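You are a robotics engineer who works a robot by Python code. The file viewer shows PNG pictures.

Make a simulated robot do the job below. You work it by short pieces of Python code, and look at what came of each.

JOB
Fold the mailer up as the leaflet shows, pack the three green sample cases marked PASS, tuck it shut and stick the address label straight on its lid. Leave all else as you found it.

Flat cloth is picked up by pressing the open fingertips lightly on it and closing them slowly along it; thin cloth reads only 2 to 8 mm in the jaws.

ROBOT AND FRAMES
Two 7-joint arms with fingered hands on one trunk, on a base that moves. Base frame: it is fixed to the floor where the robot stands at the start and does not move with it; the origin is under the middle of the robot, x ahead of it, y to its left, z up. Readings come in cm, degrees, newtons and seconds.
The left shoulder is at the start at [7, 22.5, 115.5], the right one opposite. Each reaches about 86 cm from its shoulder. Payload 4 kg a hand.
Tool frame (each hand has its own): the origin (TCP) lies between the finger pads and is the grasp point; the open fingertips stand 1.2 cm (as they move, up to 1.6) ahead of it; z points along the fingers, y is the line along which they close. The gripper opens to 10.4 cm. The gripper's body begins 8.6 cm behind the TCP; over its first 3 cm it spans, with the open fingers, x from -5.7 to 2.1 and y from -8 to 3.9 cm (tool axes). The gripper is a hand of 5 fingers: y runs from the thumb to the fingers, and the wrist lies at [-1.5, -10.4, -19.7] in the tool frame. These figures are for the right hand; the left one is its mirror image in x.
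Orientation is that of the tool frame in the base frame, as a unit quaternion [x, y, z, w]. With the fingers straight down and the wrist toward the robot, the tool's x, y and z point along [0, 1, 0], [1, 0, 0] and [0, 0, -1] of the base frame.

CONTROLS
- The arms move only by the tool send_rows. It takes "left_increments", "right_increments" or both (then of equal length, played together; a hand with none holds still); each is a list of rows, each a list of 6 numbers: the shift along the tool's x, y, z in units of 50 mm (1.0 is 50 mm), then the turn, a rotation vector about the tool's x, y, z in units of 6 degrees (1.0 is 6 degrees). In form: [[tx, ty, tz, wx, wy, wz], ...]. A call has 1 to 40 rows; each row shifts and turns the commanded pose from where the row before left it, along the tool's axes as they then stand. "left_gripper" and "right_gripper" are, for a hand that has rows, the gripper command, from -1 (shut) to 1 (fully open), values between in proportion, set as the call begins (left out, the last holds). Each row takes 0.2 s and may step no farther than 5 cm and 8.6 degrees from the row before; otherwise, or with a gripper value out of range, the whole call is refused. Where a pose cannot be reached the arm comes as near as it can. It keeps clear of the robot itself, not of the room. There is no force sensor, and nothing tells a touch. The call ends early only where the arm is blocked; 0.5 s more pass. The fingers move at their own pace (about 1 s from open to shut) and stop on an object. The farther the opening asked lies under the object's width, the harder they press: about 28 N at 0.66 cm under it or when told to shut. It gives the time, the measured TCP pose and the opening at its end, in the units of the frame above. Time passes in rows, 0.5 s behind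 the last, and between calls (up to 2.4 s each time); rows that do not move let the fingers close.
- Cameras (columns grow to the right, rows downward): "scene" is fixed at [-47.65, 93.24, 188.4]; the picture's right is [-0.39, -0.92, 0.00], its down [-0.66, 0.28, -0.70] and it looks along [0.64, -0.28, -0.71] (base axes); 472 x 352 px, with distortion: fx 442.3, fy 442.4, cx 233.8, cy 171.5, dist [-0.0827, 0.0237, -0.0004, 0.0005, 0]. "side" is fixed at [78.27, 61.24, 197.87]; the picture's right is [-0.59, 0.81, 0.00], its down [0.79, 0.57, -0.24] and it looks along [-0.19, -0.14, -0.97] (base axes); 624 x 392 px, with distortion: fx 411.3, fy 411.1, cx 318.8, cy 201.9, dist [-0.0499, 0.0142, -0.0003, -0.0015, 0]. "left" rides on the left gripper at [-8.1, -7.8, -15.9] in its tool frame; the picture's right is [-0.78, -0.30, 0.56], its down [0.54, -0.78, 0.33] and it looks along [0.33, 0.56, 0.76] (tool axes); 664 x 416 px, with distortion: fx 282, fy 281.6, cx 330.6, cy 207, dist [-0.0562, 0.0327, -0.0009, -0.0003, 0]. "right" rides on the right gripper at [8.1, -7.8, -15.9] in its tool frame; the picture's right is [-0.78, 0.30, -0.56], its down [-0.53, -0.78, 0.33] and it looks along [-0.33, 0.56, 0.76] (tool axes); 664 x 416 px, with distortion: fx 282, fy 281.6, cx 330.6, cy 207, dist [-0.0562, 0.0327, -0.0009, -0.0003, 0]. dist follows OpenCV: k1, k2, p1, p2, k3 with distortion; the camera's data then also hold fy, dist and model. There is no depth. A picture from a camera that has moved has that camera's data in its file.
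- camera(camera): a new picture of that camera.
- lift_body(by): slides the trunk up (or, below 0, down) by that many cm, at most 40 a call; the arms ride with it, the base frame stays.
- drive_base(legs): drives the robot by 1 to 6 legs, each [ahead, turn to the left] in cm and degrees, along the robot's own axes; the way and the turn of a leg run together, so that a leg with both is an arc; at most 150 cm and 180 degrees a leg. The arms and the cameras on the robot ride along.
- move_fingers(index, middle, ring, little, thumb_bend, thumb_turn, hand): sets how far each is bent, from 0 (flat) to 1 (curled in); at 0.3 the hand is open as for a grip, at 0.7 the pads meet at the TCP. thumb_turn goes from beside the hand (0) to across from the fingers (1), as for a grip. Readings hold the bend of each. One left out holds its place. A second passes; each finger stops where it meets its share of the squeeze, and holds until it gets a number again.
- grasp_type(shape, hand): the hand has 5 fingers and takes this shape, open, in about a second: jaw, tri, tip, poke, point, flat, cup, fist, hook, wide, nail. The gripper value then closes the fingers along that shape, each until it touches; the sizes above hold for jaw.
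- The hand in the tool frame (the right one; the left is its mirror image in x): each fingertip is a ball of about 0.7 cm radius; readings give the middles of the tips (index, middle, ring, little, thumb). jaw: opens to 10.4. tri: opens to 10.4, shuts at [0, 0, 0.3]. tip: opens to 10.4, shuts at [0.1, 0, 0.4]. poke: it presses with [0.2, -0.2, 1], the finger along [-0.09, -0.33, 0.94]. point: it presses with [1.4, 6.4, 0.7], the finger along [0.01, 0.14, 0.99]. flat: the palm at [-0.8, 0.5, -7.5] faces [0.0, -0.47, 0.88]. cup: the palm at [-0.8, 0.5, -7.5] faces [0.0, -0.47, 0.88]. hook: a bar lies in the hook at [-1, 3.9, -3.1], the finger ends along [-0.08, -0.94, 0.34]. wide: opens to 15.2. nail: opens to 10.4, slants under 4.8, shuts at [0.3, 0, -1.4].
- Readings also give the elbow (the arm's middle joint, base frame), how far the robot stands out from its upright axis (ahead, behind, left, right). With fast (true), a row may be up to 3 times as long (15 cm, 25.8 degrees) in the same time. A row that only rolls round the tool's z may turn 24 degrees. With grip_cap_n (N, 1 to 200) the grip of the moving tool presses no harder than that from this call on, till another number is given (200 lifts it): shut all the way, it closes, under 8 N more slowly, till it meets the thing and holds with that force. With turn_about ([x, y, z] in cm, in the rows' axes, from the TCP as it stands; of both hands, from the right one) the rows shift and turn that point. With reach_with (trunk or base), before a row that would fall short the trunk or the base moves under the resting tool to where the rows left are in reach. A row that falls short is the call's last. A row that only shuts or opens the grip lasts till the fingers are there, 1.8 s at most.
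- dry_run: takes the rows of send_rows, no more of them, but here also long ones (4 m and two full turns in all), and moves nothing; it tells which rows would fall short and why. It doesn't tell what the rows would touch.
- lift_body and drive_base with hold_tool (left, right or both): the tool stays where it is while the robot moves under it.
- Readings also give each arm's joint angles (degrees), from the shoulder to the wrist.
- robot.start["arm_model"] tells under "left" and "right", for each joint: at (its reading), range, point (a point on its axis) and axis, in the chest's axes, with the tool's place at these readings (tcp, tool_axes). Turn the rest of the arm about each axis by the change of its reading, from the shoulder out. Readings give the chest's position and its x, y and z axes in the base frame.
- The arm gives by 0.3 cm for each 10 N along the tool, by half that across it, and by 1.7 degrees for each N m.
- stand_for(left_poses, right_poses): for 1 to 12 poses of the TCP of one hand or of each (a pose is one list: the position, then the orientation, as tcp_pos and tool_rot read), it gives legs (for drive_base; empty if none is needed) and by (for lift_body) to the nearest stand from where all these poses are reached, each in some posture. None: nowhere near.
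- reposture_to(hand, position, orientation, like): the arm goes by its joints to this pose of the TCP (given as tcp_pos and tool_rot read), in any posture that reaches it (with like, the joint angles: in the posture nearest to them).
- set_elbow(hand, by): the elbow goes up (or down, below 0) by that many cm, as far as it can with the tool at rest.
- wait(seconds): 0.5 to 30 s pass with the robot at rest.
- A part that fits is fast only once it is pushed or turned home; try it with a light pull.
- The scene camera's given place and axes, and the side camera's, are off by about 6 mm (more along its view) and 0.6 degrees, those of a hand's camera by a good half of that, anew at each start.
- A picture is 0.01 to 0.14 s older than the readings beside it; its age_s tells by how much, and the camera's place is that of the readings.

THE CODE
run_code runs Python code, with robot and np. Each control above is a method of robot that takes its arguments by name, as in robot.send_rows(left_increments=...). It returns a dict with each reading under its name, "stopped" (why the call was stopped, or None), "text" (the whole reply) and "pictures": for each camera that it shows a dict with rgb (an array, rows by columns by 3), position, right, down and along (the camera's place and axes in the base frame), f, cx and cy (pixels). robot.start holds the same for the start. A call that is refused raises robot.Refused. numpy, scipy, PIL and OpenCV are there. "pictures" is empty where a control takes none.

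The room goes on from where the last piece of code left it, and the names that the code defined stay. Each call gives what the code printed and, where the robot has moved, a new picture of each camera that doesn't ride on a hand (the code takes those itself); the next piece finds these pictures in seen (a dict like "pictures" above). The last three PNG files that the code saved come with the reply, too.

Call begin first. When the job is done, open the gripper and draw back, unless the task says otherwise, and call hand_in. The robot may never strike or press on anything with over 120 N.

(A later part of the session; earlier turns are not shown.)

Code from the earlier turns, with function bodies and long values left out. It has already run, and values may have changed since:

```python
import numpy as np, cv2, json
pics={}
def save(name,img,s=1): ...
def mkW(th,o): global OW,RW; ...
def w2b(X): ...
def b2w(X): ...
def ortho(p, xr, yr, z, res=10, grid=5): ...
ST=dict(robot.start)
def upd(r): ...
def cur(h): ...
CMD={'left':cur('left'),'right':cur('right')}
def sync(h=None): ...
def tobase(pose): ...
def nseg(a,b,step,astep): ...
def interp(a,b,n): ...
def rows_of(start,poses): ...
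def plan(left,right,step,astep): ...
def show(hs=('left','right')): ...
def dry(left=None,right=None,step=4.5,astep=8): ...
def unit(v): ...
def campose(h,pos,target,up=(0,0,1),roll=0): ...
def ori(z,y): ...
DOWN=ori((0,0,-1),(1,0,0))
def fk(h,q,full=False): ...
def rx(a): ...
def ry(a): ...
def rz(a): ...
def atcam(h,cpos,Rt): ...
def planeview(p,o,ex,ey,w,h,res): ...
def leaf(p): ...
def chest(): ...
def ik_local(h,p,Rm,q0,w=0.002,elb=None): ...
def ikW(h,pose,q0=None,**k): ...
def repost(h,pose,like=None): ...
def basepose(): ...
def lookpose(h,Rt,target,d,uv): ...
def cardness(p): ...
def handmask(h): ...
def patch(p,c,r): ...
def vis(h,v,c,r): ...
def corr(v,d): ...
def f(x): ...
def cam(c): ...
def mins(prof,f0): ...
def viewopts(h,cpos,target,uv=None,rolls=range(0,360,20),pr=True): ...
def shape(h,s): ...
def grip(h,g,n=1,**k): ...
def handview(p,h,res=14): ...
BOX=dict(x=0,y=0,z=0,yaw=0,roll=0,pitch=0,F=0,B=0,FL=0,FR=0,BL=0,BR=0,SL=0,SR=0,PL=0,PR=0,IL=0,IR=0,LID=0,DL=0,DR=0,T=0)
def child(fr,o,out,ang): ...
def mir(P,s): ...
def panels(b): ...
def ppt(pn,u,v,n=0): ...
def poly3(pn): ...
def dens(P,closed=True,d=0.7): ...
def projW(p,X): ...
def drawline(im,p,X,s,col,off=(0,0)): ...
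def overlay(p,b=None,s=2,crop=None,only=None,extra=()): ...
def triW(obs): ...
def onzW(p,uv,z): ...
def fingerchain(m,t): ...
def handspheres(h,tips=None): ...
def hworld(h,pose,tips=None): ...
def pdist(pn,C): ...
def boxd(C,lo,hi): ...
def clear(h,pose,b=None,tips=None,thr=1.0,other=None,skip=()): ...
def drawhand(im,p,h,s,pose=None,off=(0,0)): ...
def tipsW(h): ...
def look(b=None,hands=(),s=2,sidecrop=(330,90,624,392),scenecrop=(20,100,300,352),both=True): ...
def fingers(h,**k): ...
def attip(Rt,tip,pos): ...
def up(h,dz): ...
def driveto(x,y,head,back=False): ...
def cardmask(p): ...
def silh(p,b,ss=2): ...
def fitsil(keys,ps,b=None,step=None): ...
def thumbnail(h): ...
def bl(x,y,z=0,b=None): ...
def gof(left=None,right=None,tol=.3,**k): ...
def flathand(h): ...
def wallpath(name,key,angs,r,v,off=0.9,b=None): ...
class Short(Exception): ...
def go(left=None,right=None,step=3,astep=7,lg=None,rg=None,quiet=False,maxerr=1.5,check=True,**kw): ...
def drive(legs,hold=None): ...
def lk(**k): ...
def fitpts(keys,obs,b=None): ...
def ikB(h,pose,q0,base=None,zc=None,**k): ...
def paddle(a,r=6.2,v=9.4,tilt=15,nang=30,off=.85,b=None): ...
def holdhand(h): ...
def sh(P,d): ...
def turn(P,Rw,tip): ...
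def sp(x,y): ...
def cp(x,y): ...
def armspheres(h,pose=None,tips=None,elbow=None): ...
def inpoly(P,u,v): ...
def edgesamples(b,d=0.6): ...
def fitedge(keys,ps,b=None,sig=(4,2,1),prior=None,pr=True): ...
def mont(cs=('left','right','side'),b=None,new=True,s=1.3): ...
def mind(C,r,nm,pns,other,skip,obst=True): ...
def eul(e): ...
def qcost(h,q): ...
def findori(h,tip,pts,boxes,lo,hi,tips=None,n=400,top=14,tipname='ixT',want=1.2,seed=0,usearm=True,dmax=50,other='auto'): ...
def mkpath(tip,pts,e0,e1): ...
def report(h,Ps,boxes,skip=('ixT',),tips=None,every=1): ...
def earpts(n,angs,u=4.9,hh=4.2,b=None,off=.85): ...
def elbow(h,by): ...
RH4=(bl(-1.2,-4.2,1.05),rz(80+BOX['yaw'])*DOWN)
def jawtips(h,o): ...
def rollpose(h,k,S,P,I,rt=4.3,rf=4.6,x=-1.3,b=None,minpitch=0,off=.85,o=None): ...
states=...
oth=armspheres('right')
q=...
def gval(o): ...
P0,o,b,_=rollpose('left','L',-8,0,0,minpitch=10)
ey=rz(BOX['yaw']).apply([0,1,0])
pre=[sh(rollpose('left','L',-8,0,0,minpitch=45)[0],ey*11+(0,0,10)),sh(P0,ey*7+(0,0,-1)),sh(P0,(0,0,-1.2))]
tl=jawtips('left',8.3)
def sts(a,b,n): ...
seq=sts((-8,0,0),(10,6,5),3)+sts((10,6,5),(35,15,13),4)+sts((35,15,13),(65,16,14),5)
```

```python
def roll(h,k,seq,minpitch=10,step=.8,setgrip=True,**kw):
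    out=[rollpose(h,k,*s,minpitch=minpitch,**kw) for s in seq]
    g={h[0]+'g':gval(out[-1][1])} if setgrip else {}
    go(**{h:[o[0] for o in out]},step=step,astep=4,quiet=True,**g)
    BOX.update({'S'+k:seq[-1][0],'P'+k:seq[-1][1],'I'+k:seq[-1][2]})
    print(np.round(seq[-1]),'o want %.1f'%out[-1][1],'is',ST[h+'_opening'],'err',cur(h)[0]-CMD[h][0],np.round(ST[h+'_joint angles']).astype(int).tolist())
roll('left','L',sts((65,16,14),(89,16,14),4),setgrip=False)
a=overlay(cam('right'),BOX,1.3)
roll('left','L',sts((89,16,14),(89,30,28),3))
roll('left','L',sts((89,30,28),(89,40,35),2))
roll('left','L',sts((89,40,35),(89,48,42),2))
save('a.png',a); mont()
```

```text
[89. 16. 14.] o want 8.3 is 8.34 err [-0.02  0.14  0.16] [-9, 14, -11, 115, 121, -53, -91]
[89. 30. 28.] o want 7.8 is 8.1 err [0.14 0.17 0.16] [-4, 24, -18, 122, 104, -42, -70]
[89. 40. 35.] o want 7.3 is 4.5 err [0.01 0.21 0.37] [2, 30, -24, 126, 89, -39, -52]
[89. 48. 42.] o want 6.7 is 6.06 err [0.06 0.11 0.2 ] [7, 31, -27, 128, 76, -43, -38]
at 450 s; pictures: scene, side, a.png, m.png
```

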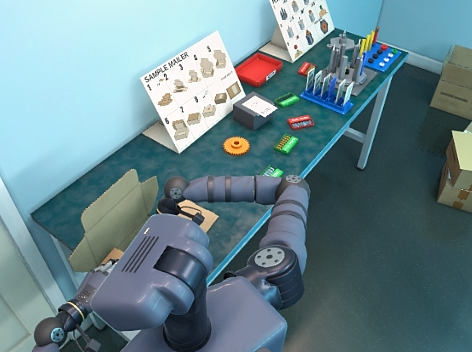

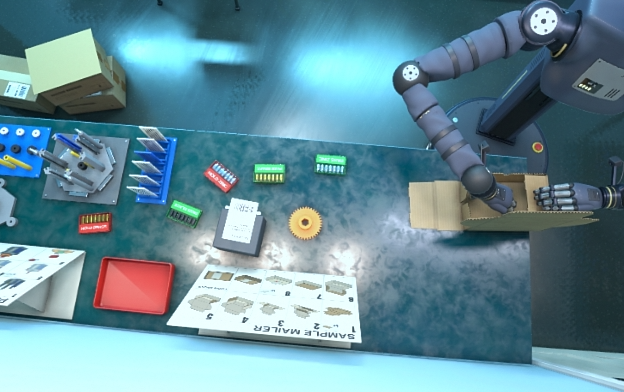

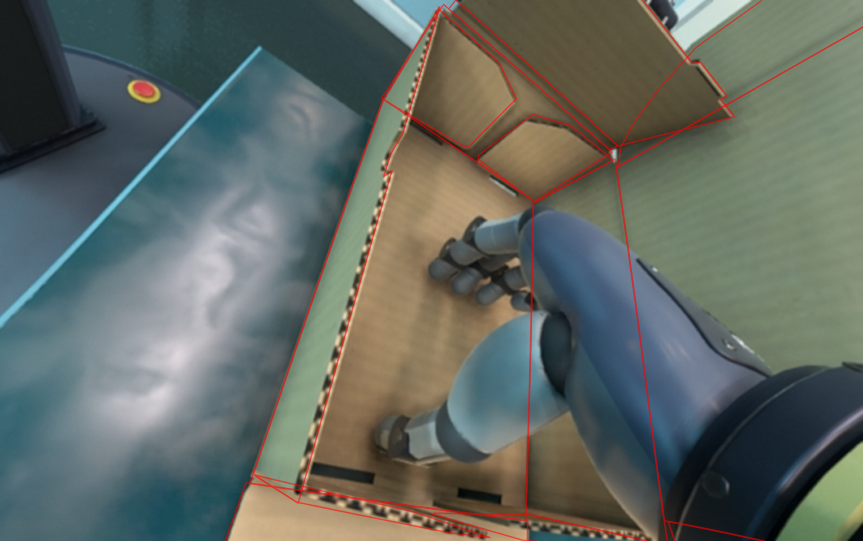

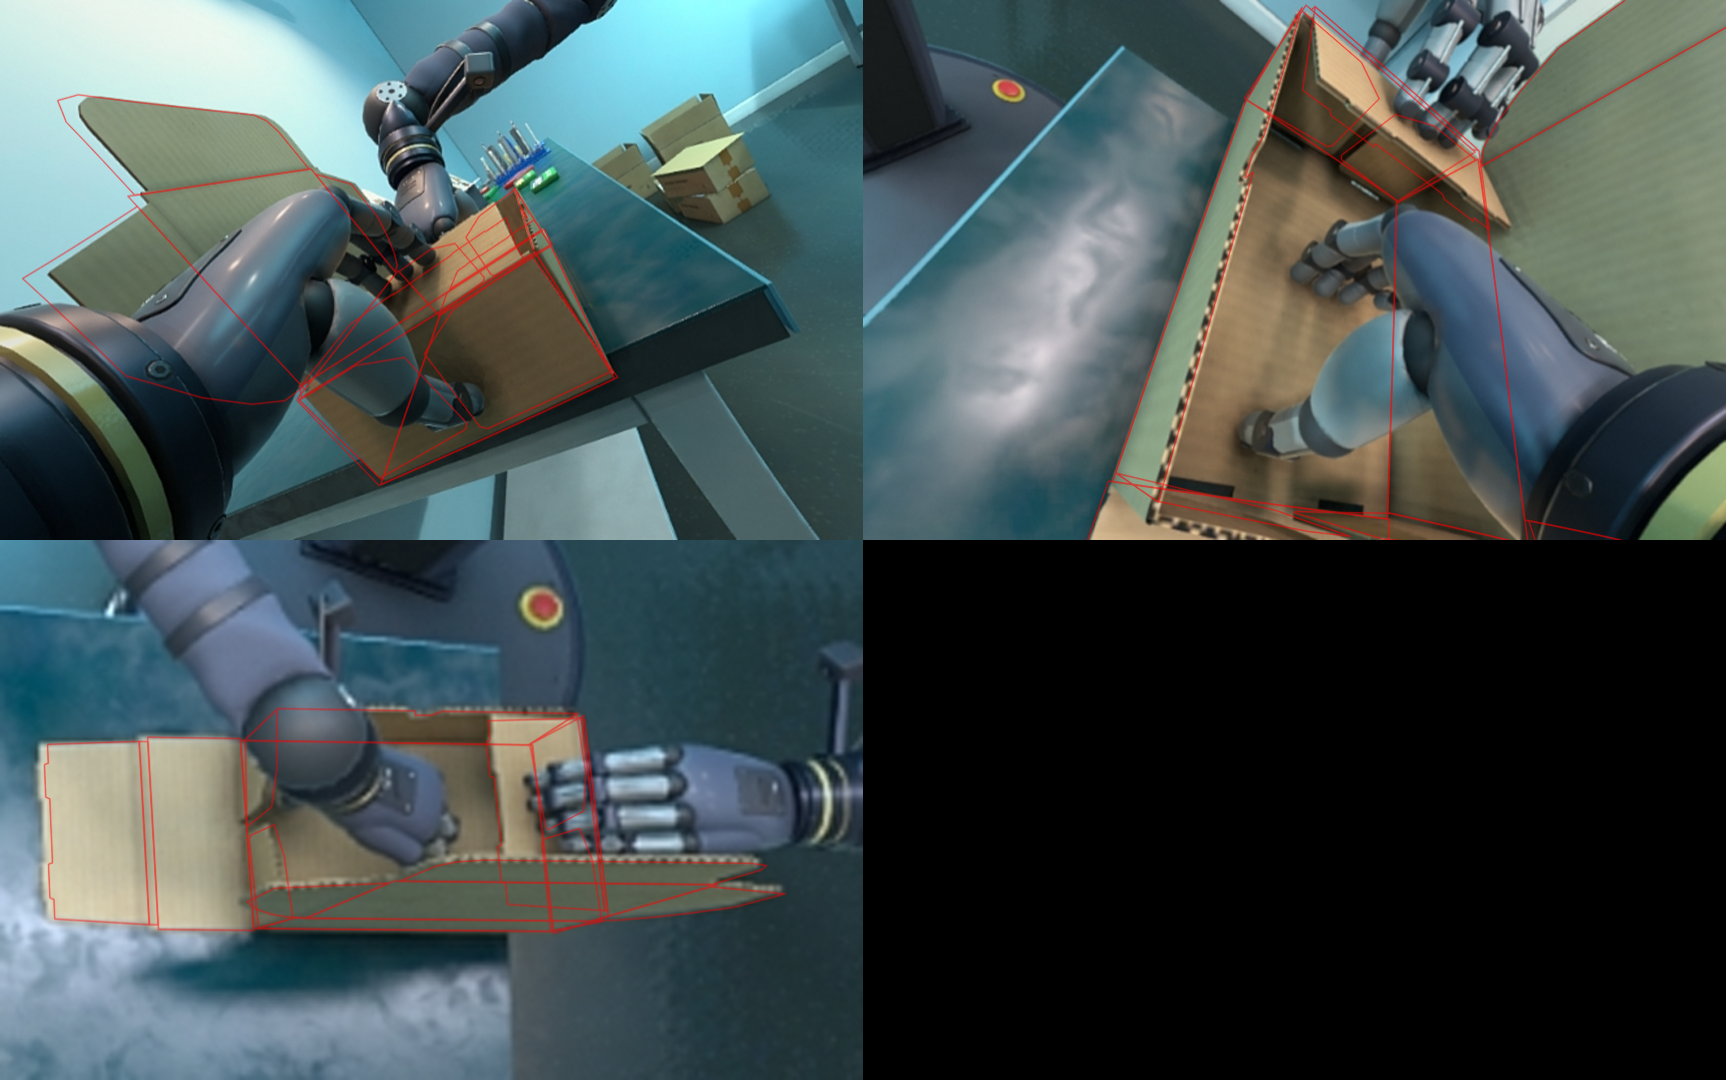

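```python
print(ST['left_fingertips'],ST['left_bend'])
BOX['y']-=.4
BOX.update(fitedge(['x','y','yaw','SL','PL','IL'],[pics[c] for c in('left','right','side')],sig=(2,1.3,1)))
go(right=sh(CMD['right'],(0,0,-.15)),quiet=True)
roll('left','L',sts((89,48,42),(89,56,48),2)); print(ST['left_fingertips'])
roll('left','L',sts((89,56,48),(89,65,55),2)); print(ST['left_fingertips'])
roll('left','L',sts((89,65,55),(89,73,62),2)); print(ST['left_fingertips'])
mont()
```

```text
[[-0.6, 3.82, 0.38], [1.17, 4.06, 0.44], [2.78, 3.68, -0.03], [4.32, 4.1, -1.23], [0.01, -3.84, 0.28]] [0.45, 0.45, 0.47, 0.46, 0.49, 1.0]
{'x': -3.29, 'y': 16.81, 'yaw': 4.32, 'SL': 84.5, 'PL': 44.02, 'IL': 42.0}
[89. 56. 48.] o want 6.1 is 5.89 err [0.18 0.31 0.37] [13, 29, -30, 128, 66, -51, -26]
[[-0.56, 3.64, 0.47], [1.11, 3.85, 0.47], [2.77, 3.28, 0.02], [4.27, 3.52, -1.11], [0.0, -3.78, 0.27]]
[89. 65. 55.] o want 5.2 is 5.51 err [0.06 0.13 0.32] [18, 28, -33, 129, 59, -60, -17]
[[-0.55, 3.39, 0.46], [1.11, 3.85, 0.47], [2.77, 3.28, 0.02], [4.27, 3.52, -1.11], [0.05, -3.35, 0.3]]
[89. 73. 62.] o want 4.2 is 4.71 err [0.08 0.09 0.3 ] [24, 26, -36, 128, 56, -69, -11]
[[-0.64, 3.14, 0.43], [1.1, 3.34, 0.44], [2.85, 2.91, 0.08], [4.27, 3.02, -1.16], [-0.02, -3.01, 0.37]]
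at 454 s; pictures: scene, side, m.png
```

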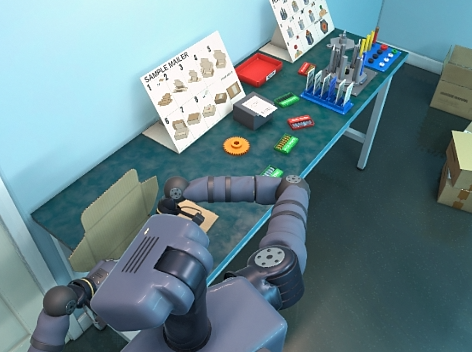

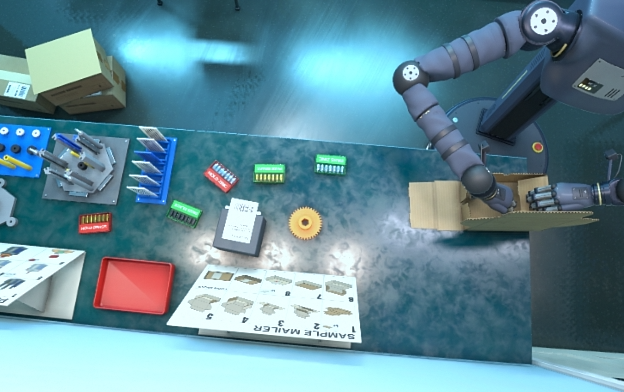

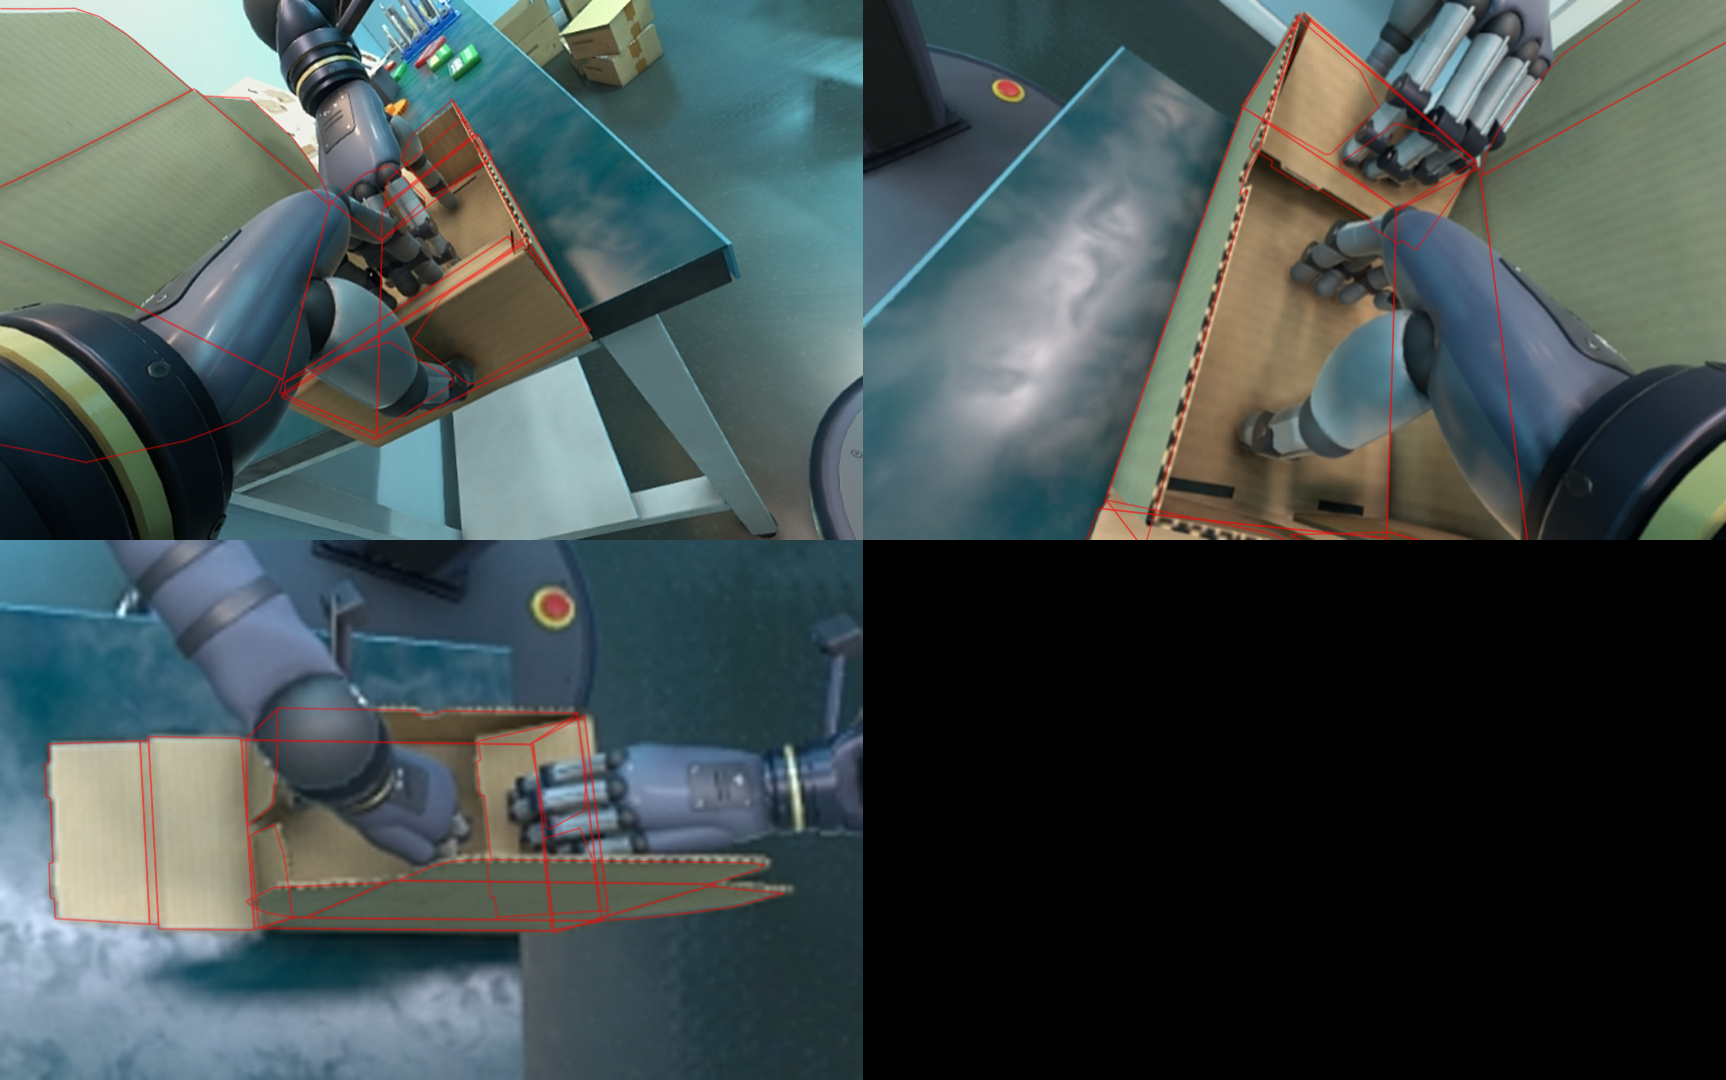

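```python
BOX['y']=16.95
roll('left','L',sts((89,73,62),(89,79,67),2)); print(ST['left_fingertips'])
roll('left','L',sts((89,79,67),(89,84,72),2)); print(ST['left_fingertips'])
a=overlay(cam('right'),None,4,(250,0,520,200))
roll('left','L',sts((89,84,72),(89,88,78),2),rt=4.5); print(ST['left_fingertips'])
b=overlay(cam('right'),None,4,(250,0,520,200)); save('a.png',np.hstack([a,b]),.8)
mont()
```

```text
[89. 79. 67.] o want 3.5 is 4.27 err [0.13 0.2  0.27] [28, 25, -39, 127, 54, -76, -8]
[[-0.64, 2.93, 0.35], [1.16, 3.05, 0.33], [2.72, 2.8, 0.06], [4.34, 2.73, -1.24], [0.02, -2.61, 0.25]]
[89. 84. 72.] o want 2.8 is 3.81 err [0.11 0.16 0.19] [32, 24, -41, 126, 54, -82, -5]
[[-0.62, 2.57, 0.49], [1.12, 2.82, 0.42], [2.74, 2.77, 0.03], [4.29, 2.51, -1.23], [-0.01, -2.32, 0.24]]
[89. 88. 78.] o want 2.0 is 3.13 err [0.2  0.12 0.05] [33, 24, -43, 126, 53, -84, -4]
[[-0.59, 2.08, 0.41], [1.18, 2.19, 0.31], [2.71, 2.64, 0.0], [4.26, 2.12, -1.11], [-0.19, -1.77, 0.2]]
at 457 s; pictures: scene, side, a.png, m.png
```

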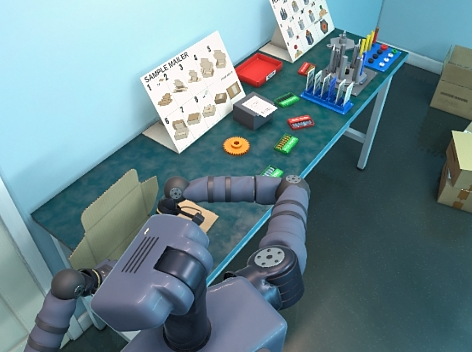

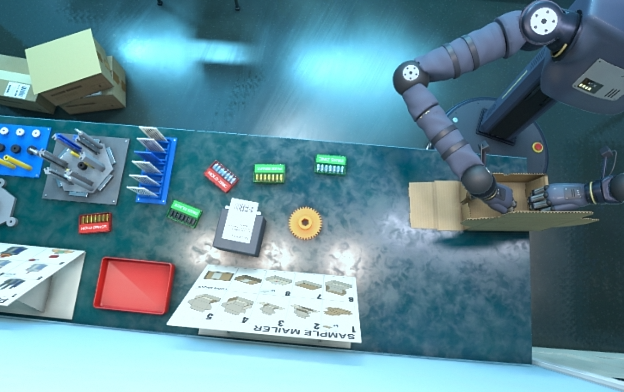

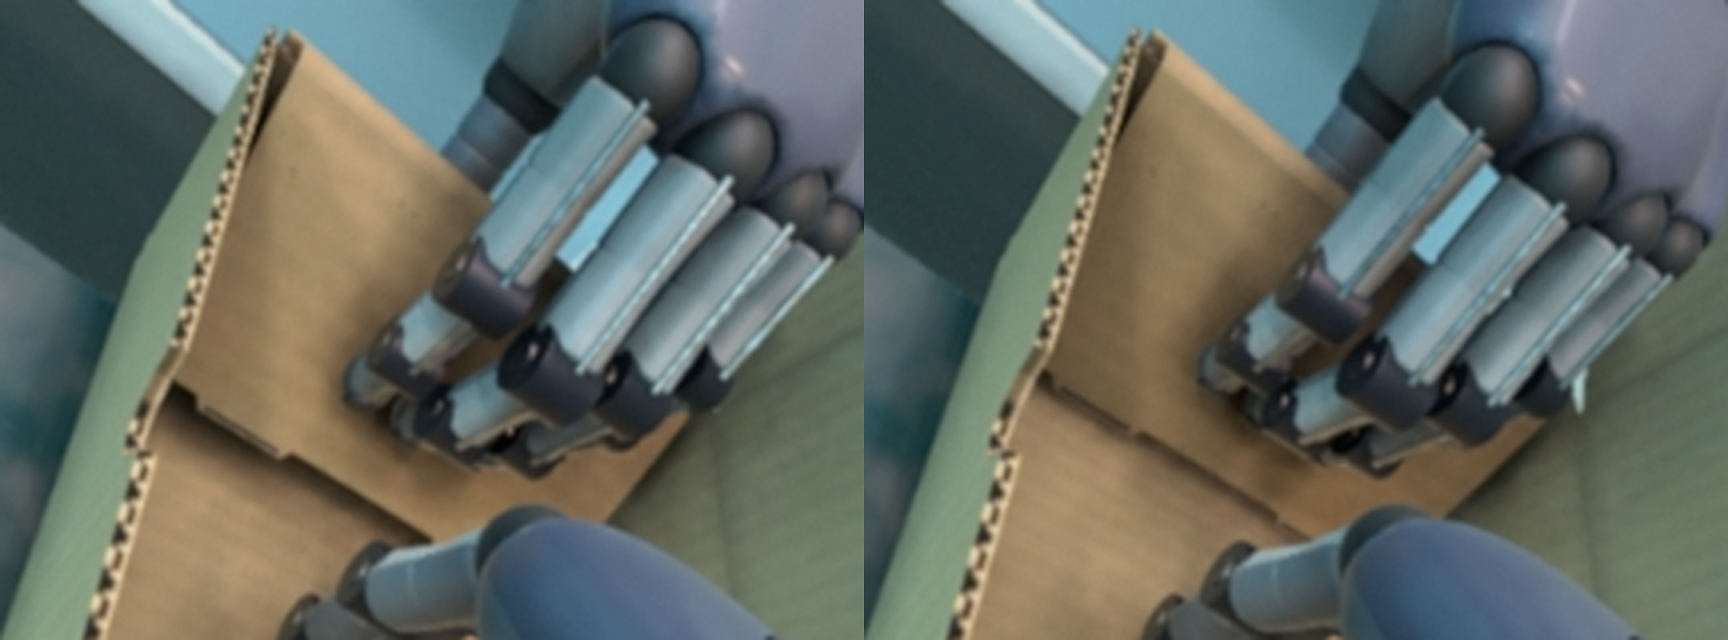

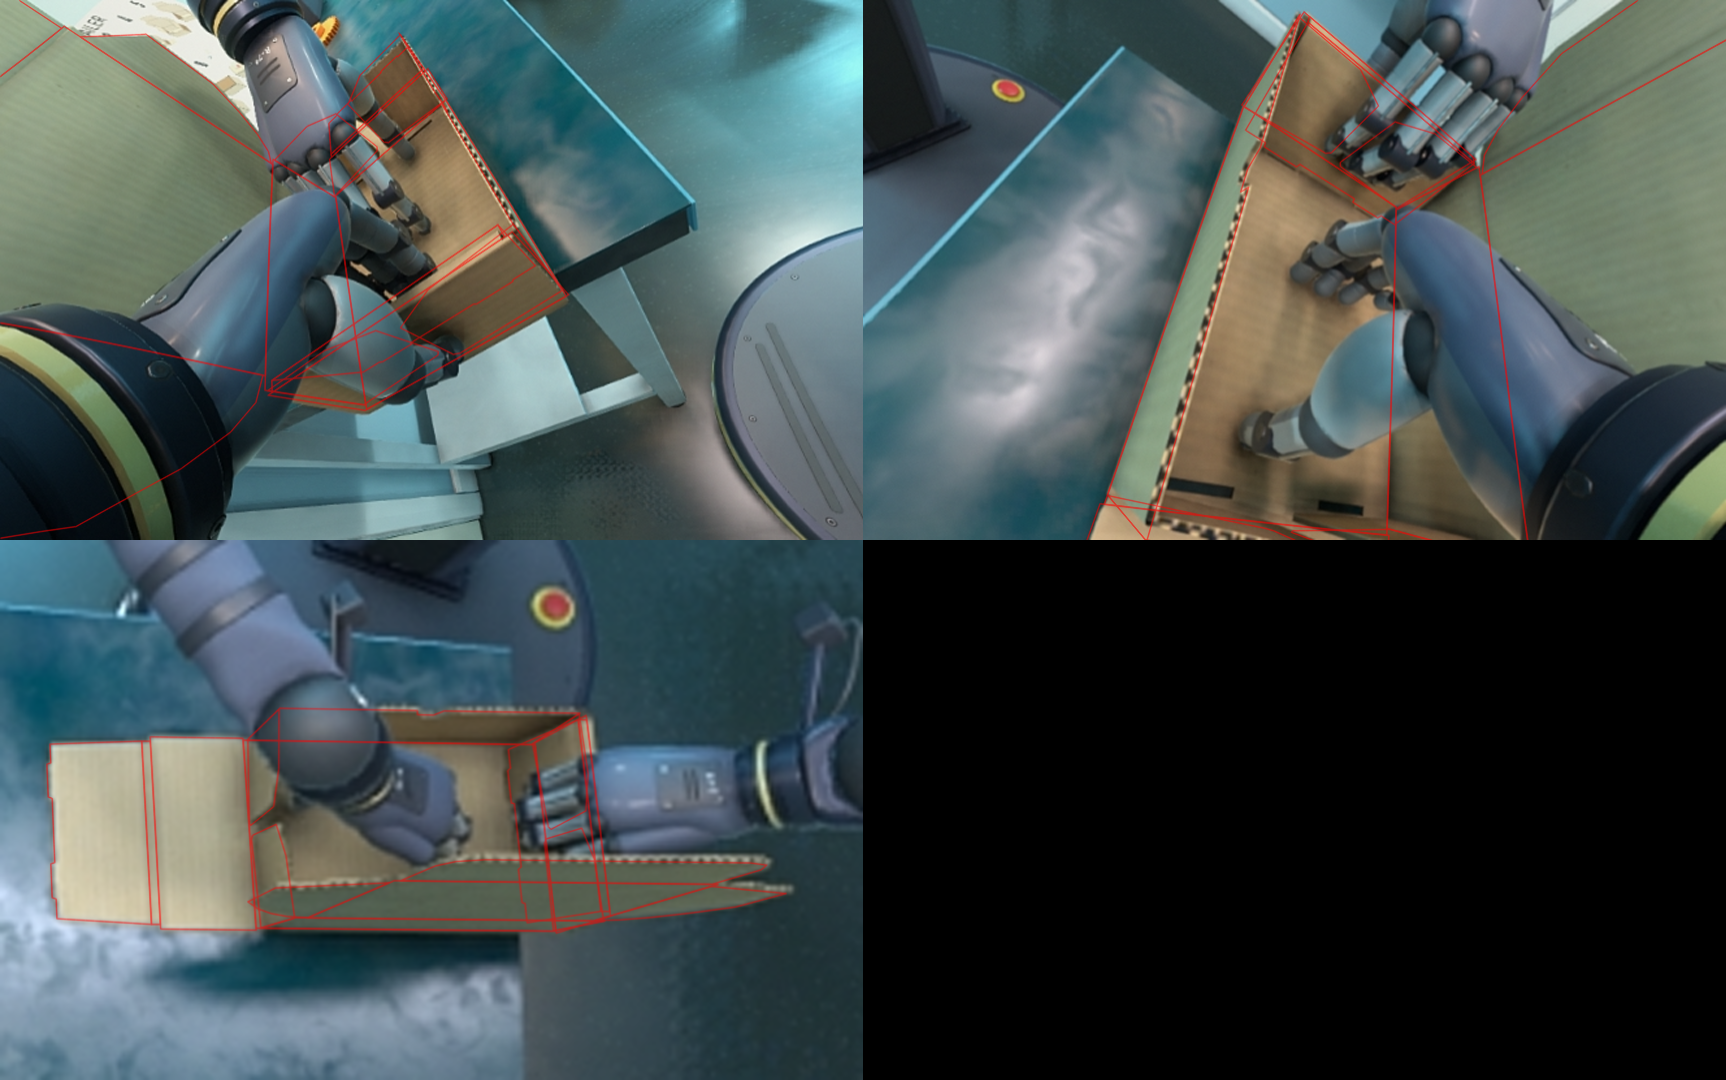

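```python
ims=[]
roll('left','L',sts((89,88,78),(89,89,84),2),rt=4.7,rf=4.8); print(ST['left_fingertips']); ims.append(overlay(cam('right'),None,4,(270,0,490,200)))
roll('left','L',sts((89,89,84),(89.5,90,90),2),rt=4.9,rf=4.9); print(ST['left_fingertips']); ims.append(overlay(cam('right'),None,4,(270,0,490,200)))
grip('left',-1,4); print(ST['left_opening'],ST['left_fingertips'],cur('left')[0]-CMD['left'][0]); ims.append(overlay(cam('right'),None,4,(270,0,490,200)))
save('a.png',np.hstack(ims),.65)
mont()
```

```text
[89. 89. 84.] o want 1.5 is 2.27 err [0.02 0.04 0.55] [35, 23, -44, 125, 53, -87, -3]
[[-0.63, 1.72, 0.33], [1.11, 1.76, 0.33], [2.73, 1.78, -0.13], [4.34, 1.81, -1.17], [0.12, -1.46, 0.23]]
[90. 90. 90.] o want 1.0 is 2.15 err [ 0.04 -0.16  0.64] [36, 22, -44, 125, 53, -88, -2]
[[-0.63, 1.72, 0.33], [1.14, 1.76, 0.16], [2.89, 1.73, 0.06], [4.34, 1.81, -1.17], [-0.05, -1.42, 0.21]]
2.1 [[-0.7, 1.79, 0.29], [1.14, 1.76, 0.16], [2.74, 1.65, 0.01], [4.34, 1.81, -1.17], [-0.12, -1.4, 0.18]] [ 0.07 -0.13  0.64]
at 460 s; pictures: scene, side, a.png, m.png
```

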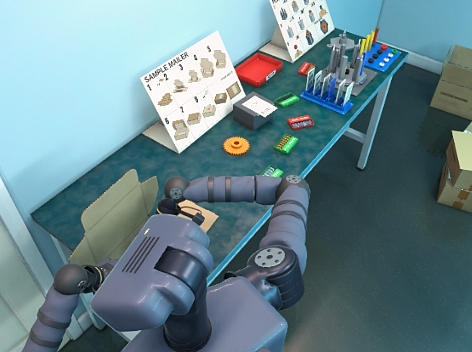

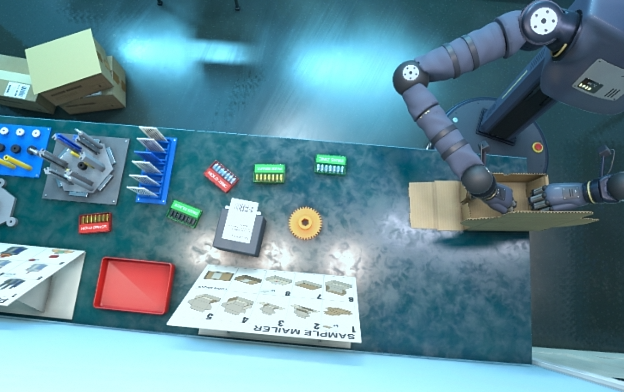

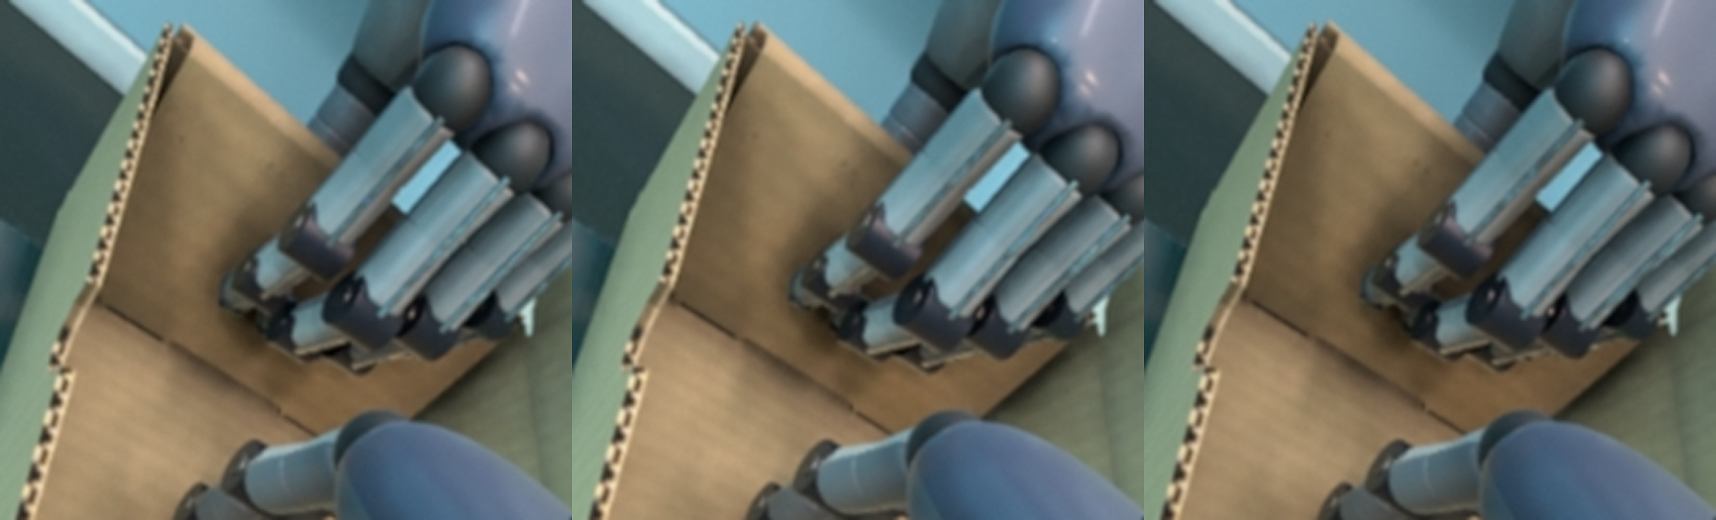

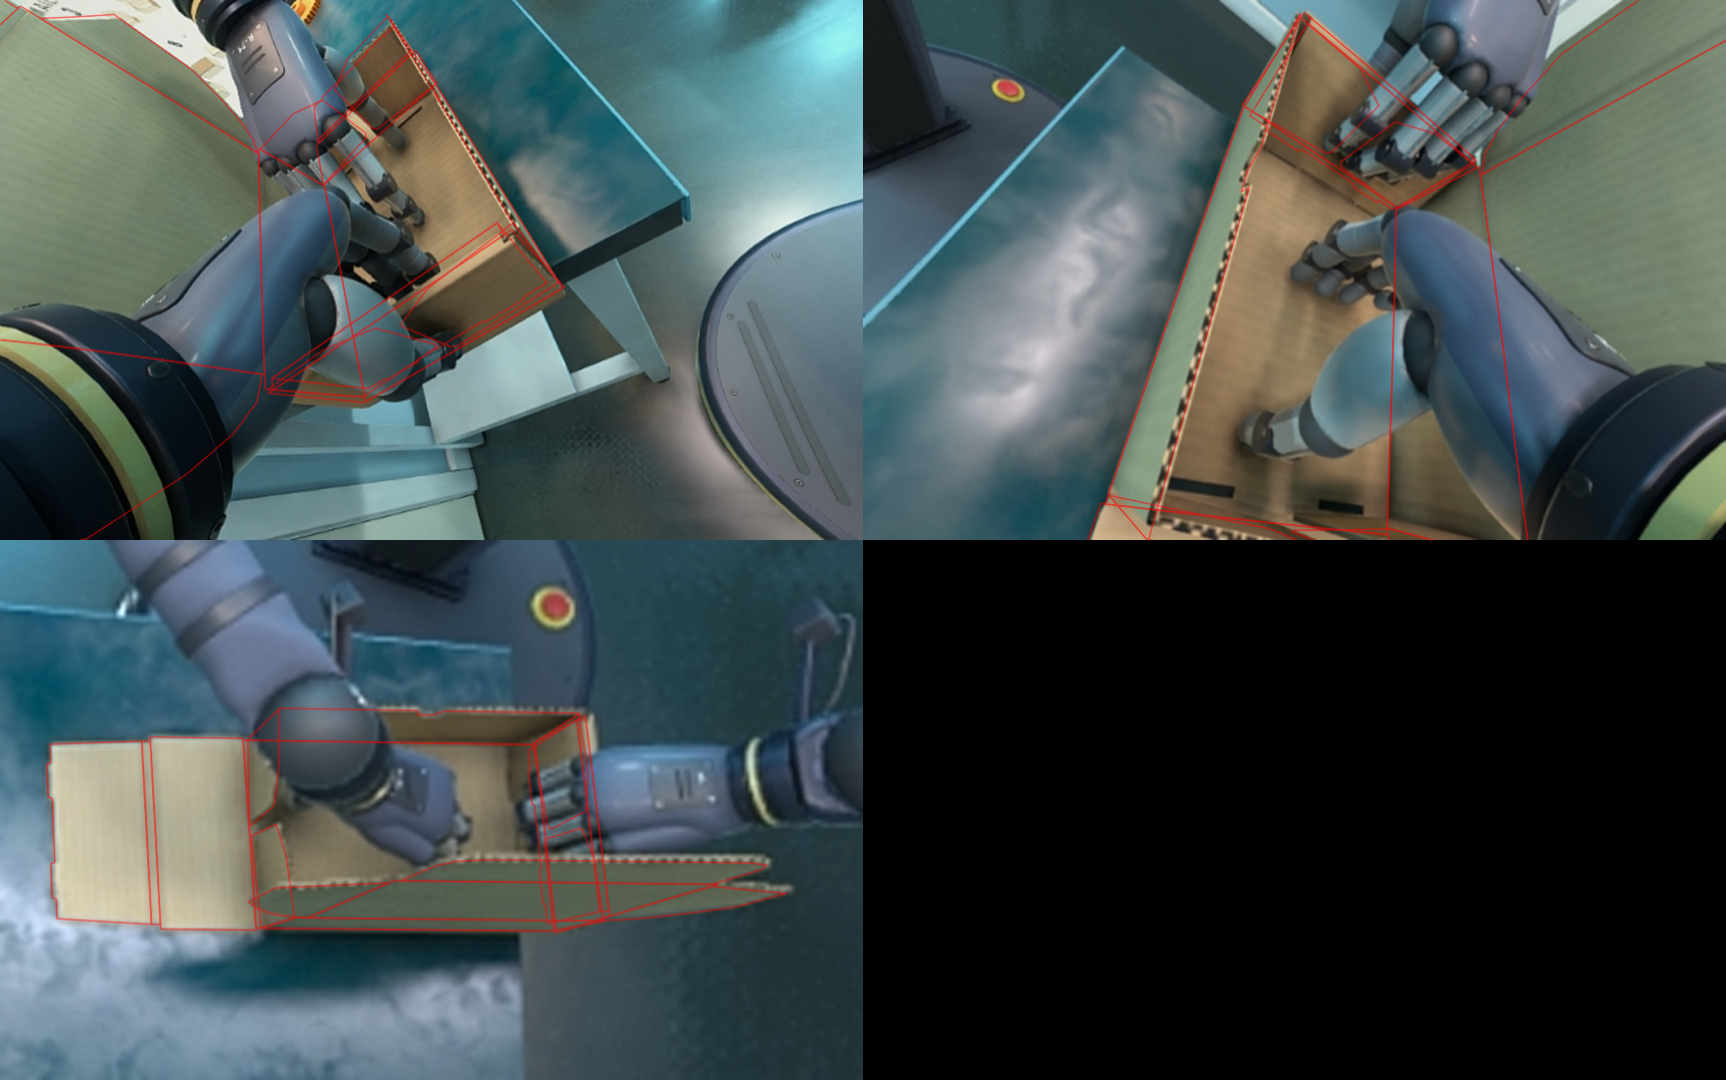

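```python
ims=[]
for d in((0,0,.45),(0,0,.35),(0,0,.3)):
    go(left=sh(CMD['left'],d),step=.2,quiet=True,lg=-1); print(ST['left_opening'],ST['left_fingertips'],cur('left')[0]-CMD['left'][0],tipsW('right')[[0,4],2]); ims.append(overlay(cam('right'),None,4,(270,0,490,200)))
save('a.png',np.hstack(ims),.65)
mont()
```

```text
2.06 [[-0.7, 1.79, 0.29], [1.14, 1.76, 0.16], [2.74, 1.65, 0.01], [4.34, 1.81, -1.17], [-0.12, -1.4, 0.18]] [ 0.05 -0.12  0.23] [0.54 0.68]
1.99 [[-0.7, 1.79, 0.29], [1.14, 1.76, 0.16], [2.74, 1.65, 0.01], [4.34, 1.81, -1.17], [-0.12, -1.4, 0.18]] [ 0.09 -0.1  -0.12] [0.54 0.7 ]
1.73 [[-0.46, 1.48, 0.3], [1.04, 1.57, 0.26], [2.75, 1.59, -0.04], [4.21, 1.49, -1.16], [-0.12, -1.35, 0.13]] [ 0.03  0.   -0.2 ] [0.55 0.65]
at 463 s; pictures: scene, side, a.png, m.png
```

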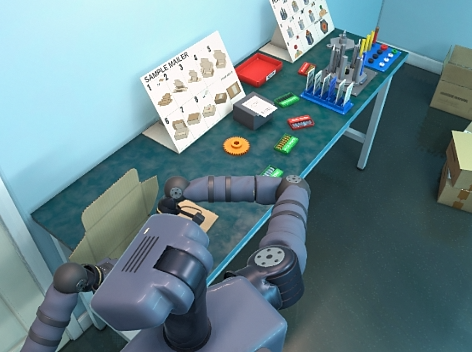

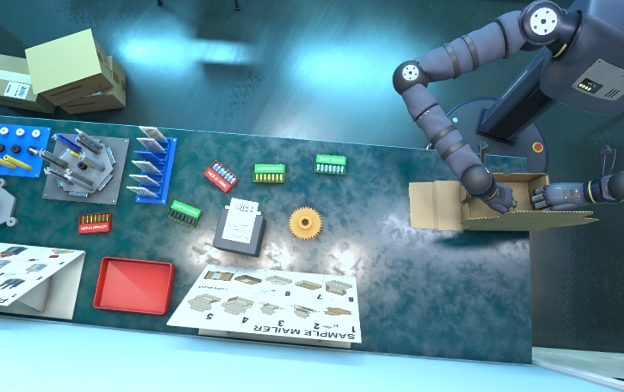

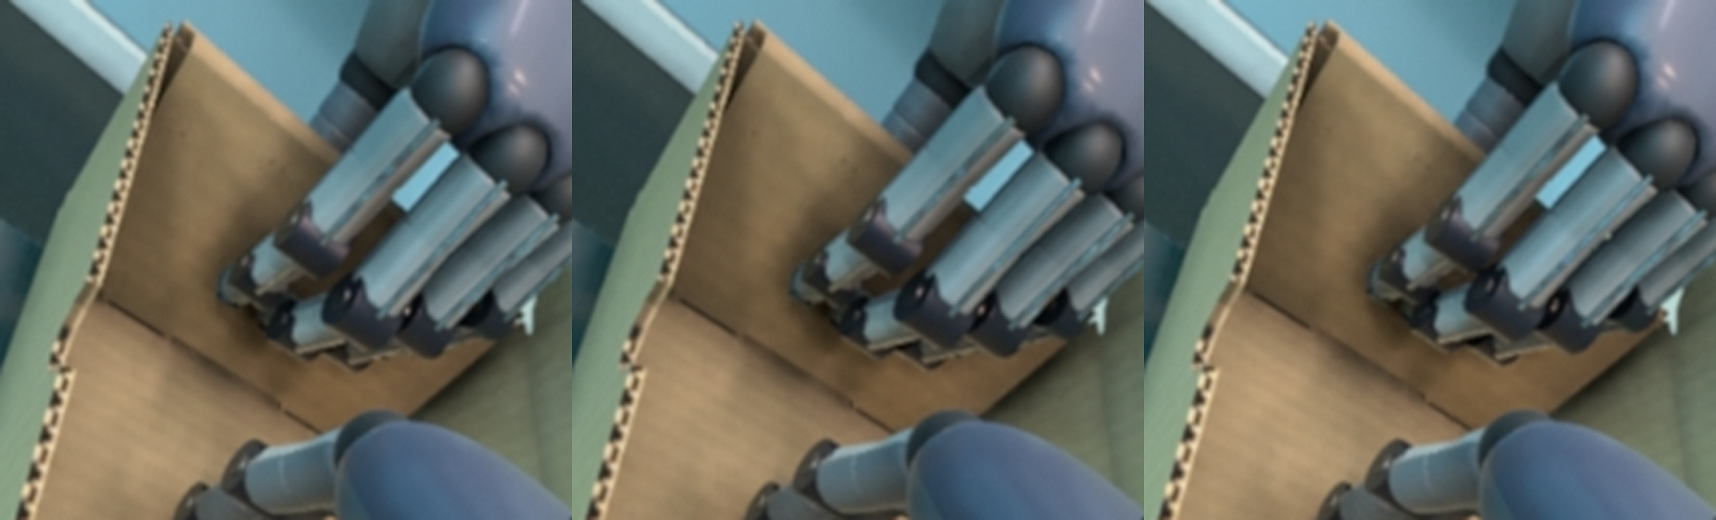

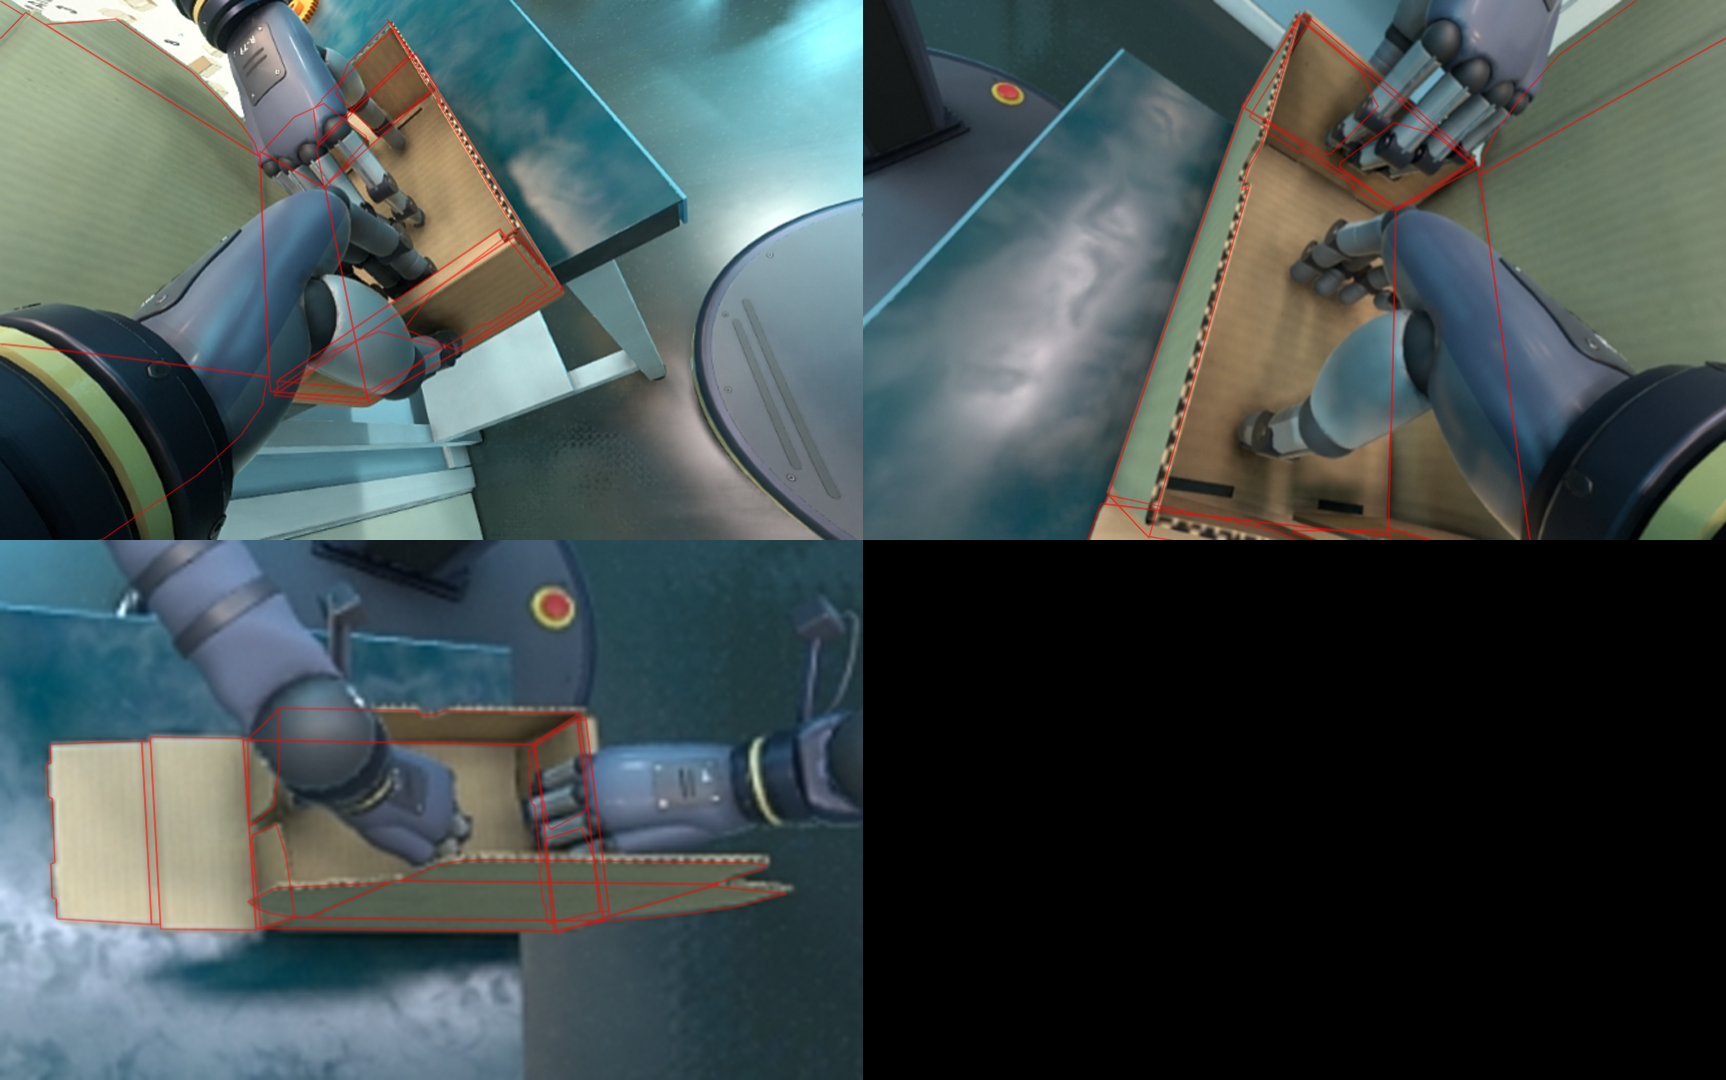

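```python
ims=[]
for d in((0,0,.2),(0,0,.2),(0,0,.2)):
    go(left=[sh(CMD['left'],d)]*3,step=.2,quiet=True,lg=-1); print(ST['left_opening'],ST['left_fingertips'],cur('left')[0]-CMD['left'][0],tipsW('right')[[0,4],2]); ims.append(overlay(cam('right'),None,4,(270,0,490,200)))
    if ST['left_opening']<1.0: break
save('a.png',np.hstack(ims),.65)
mont()
```

```text
0.76 [[-0.59, 0.89, 0.33], [1.15, 0.89, 0.12], [2.73, 1.1, -0.06], [4.19, 0.99, -1.23], [-0.15, -0.94, 0.22]] [ 0.04  0.22 -0.21] [0.67 0.66]
at 466 s; pictures: scene, side, a.png, m.png
```

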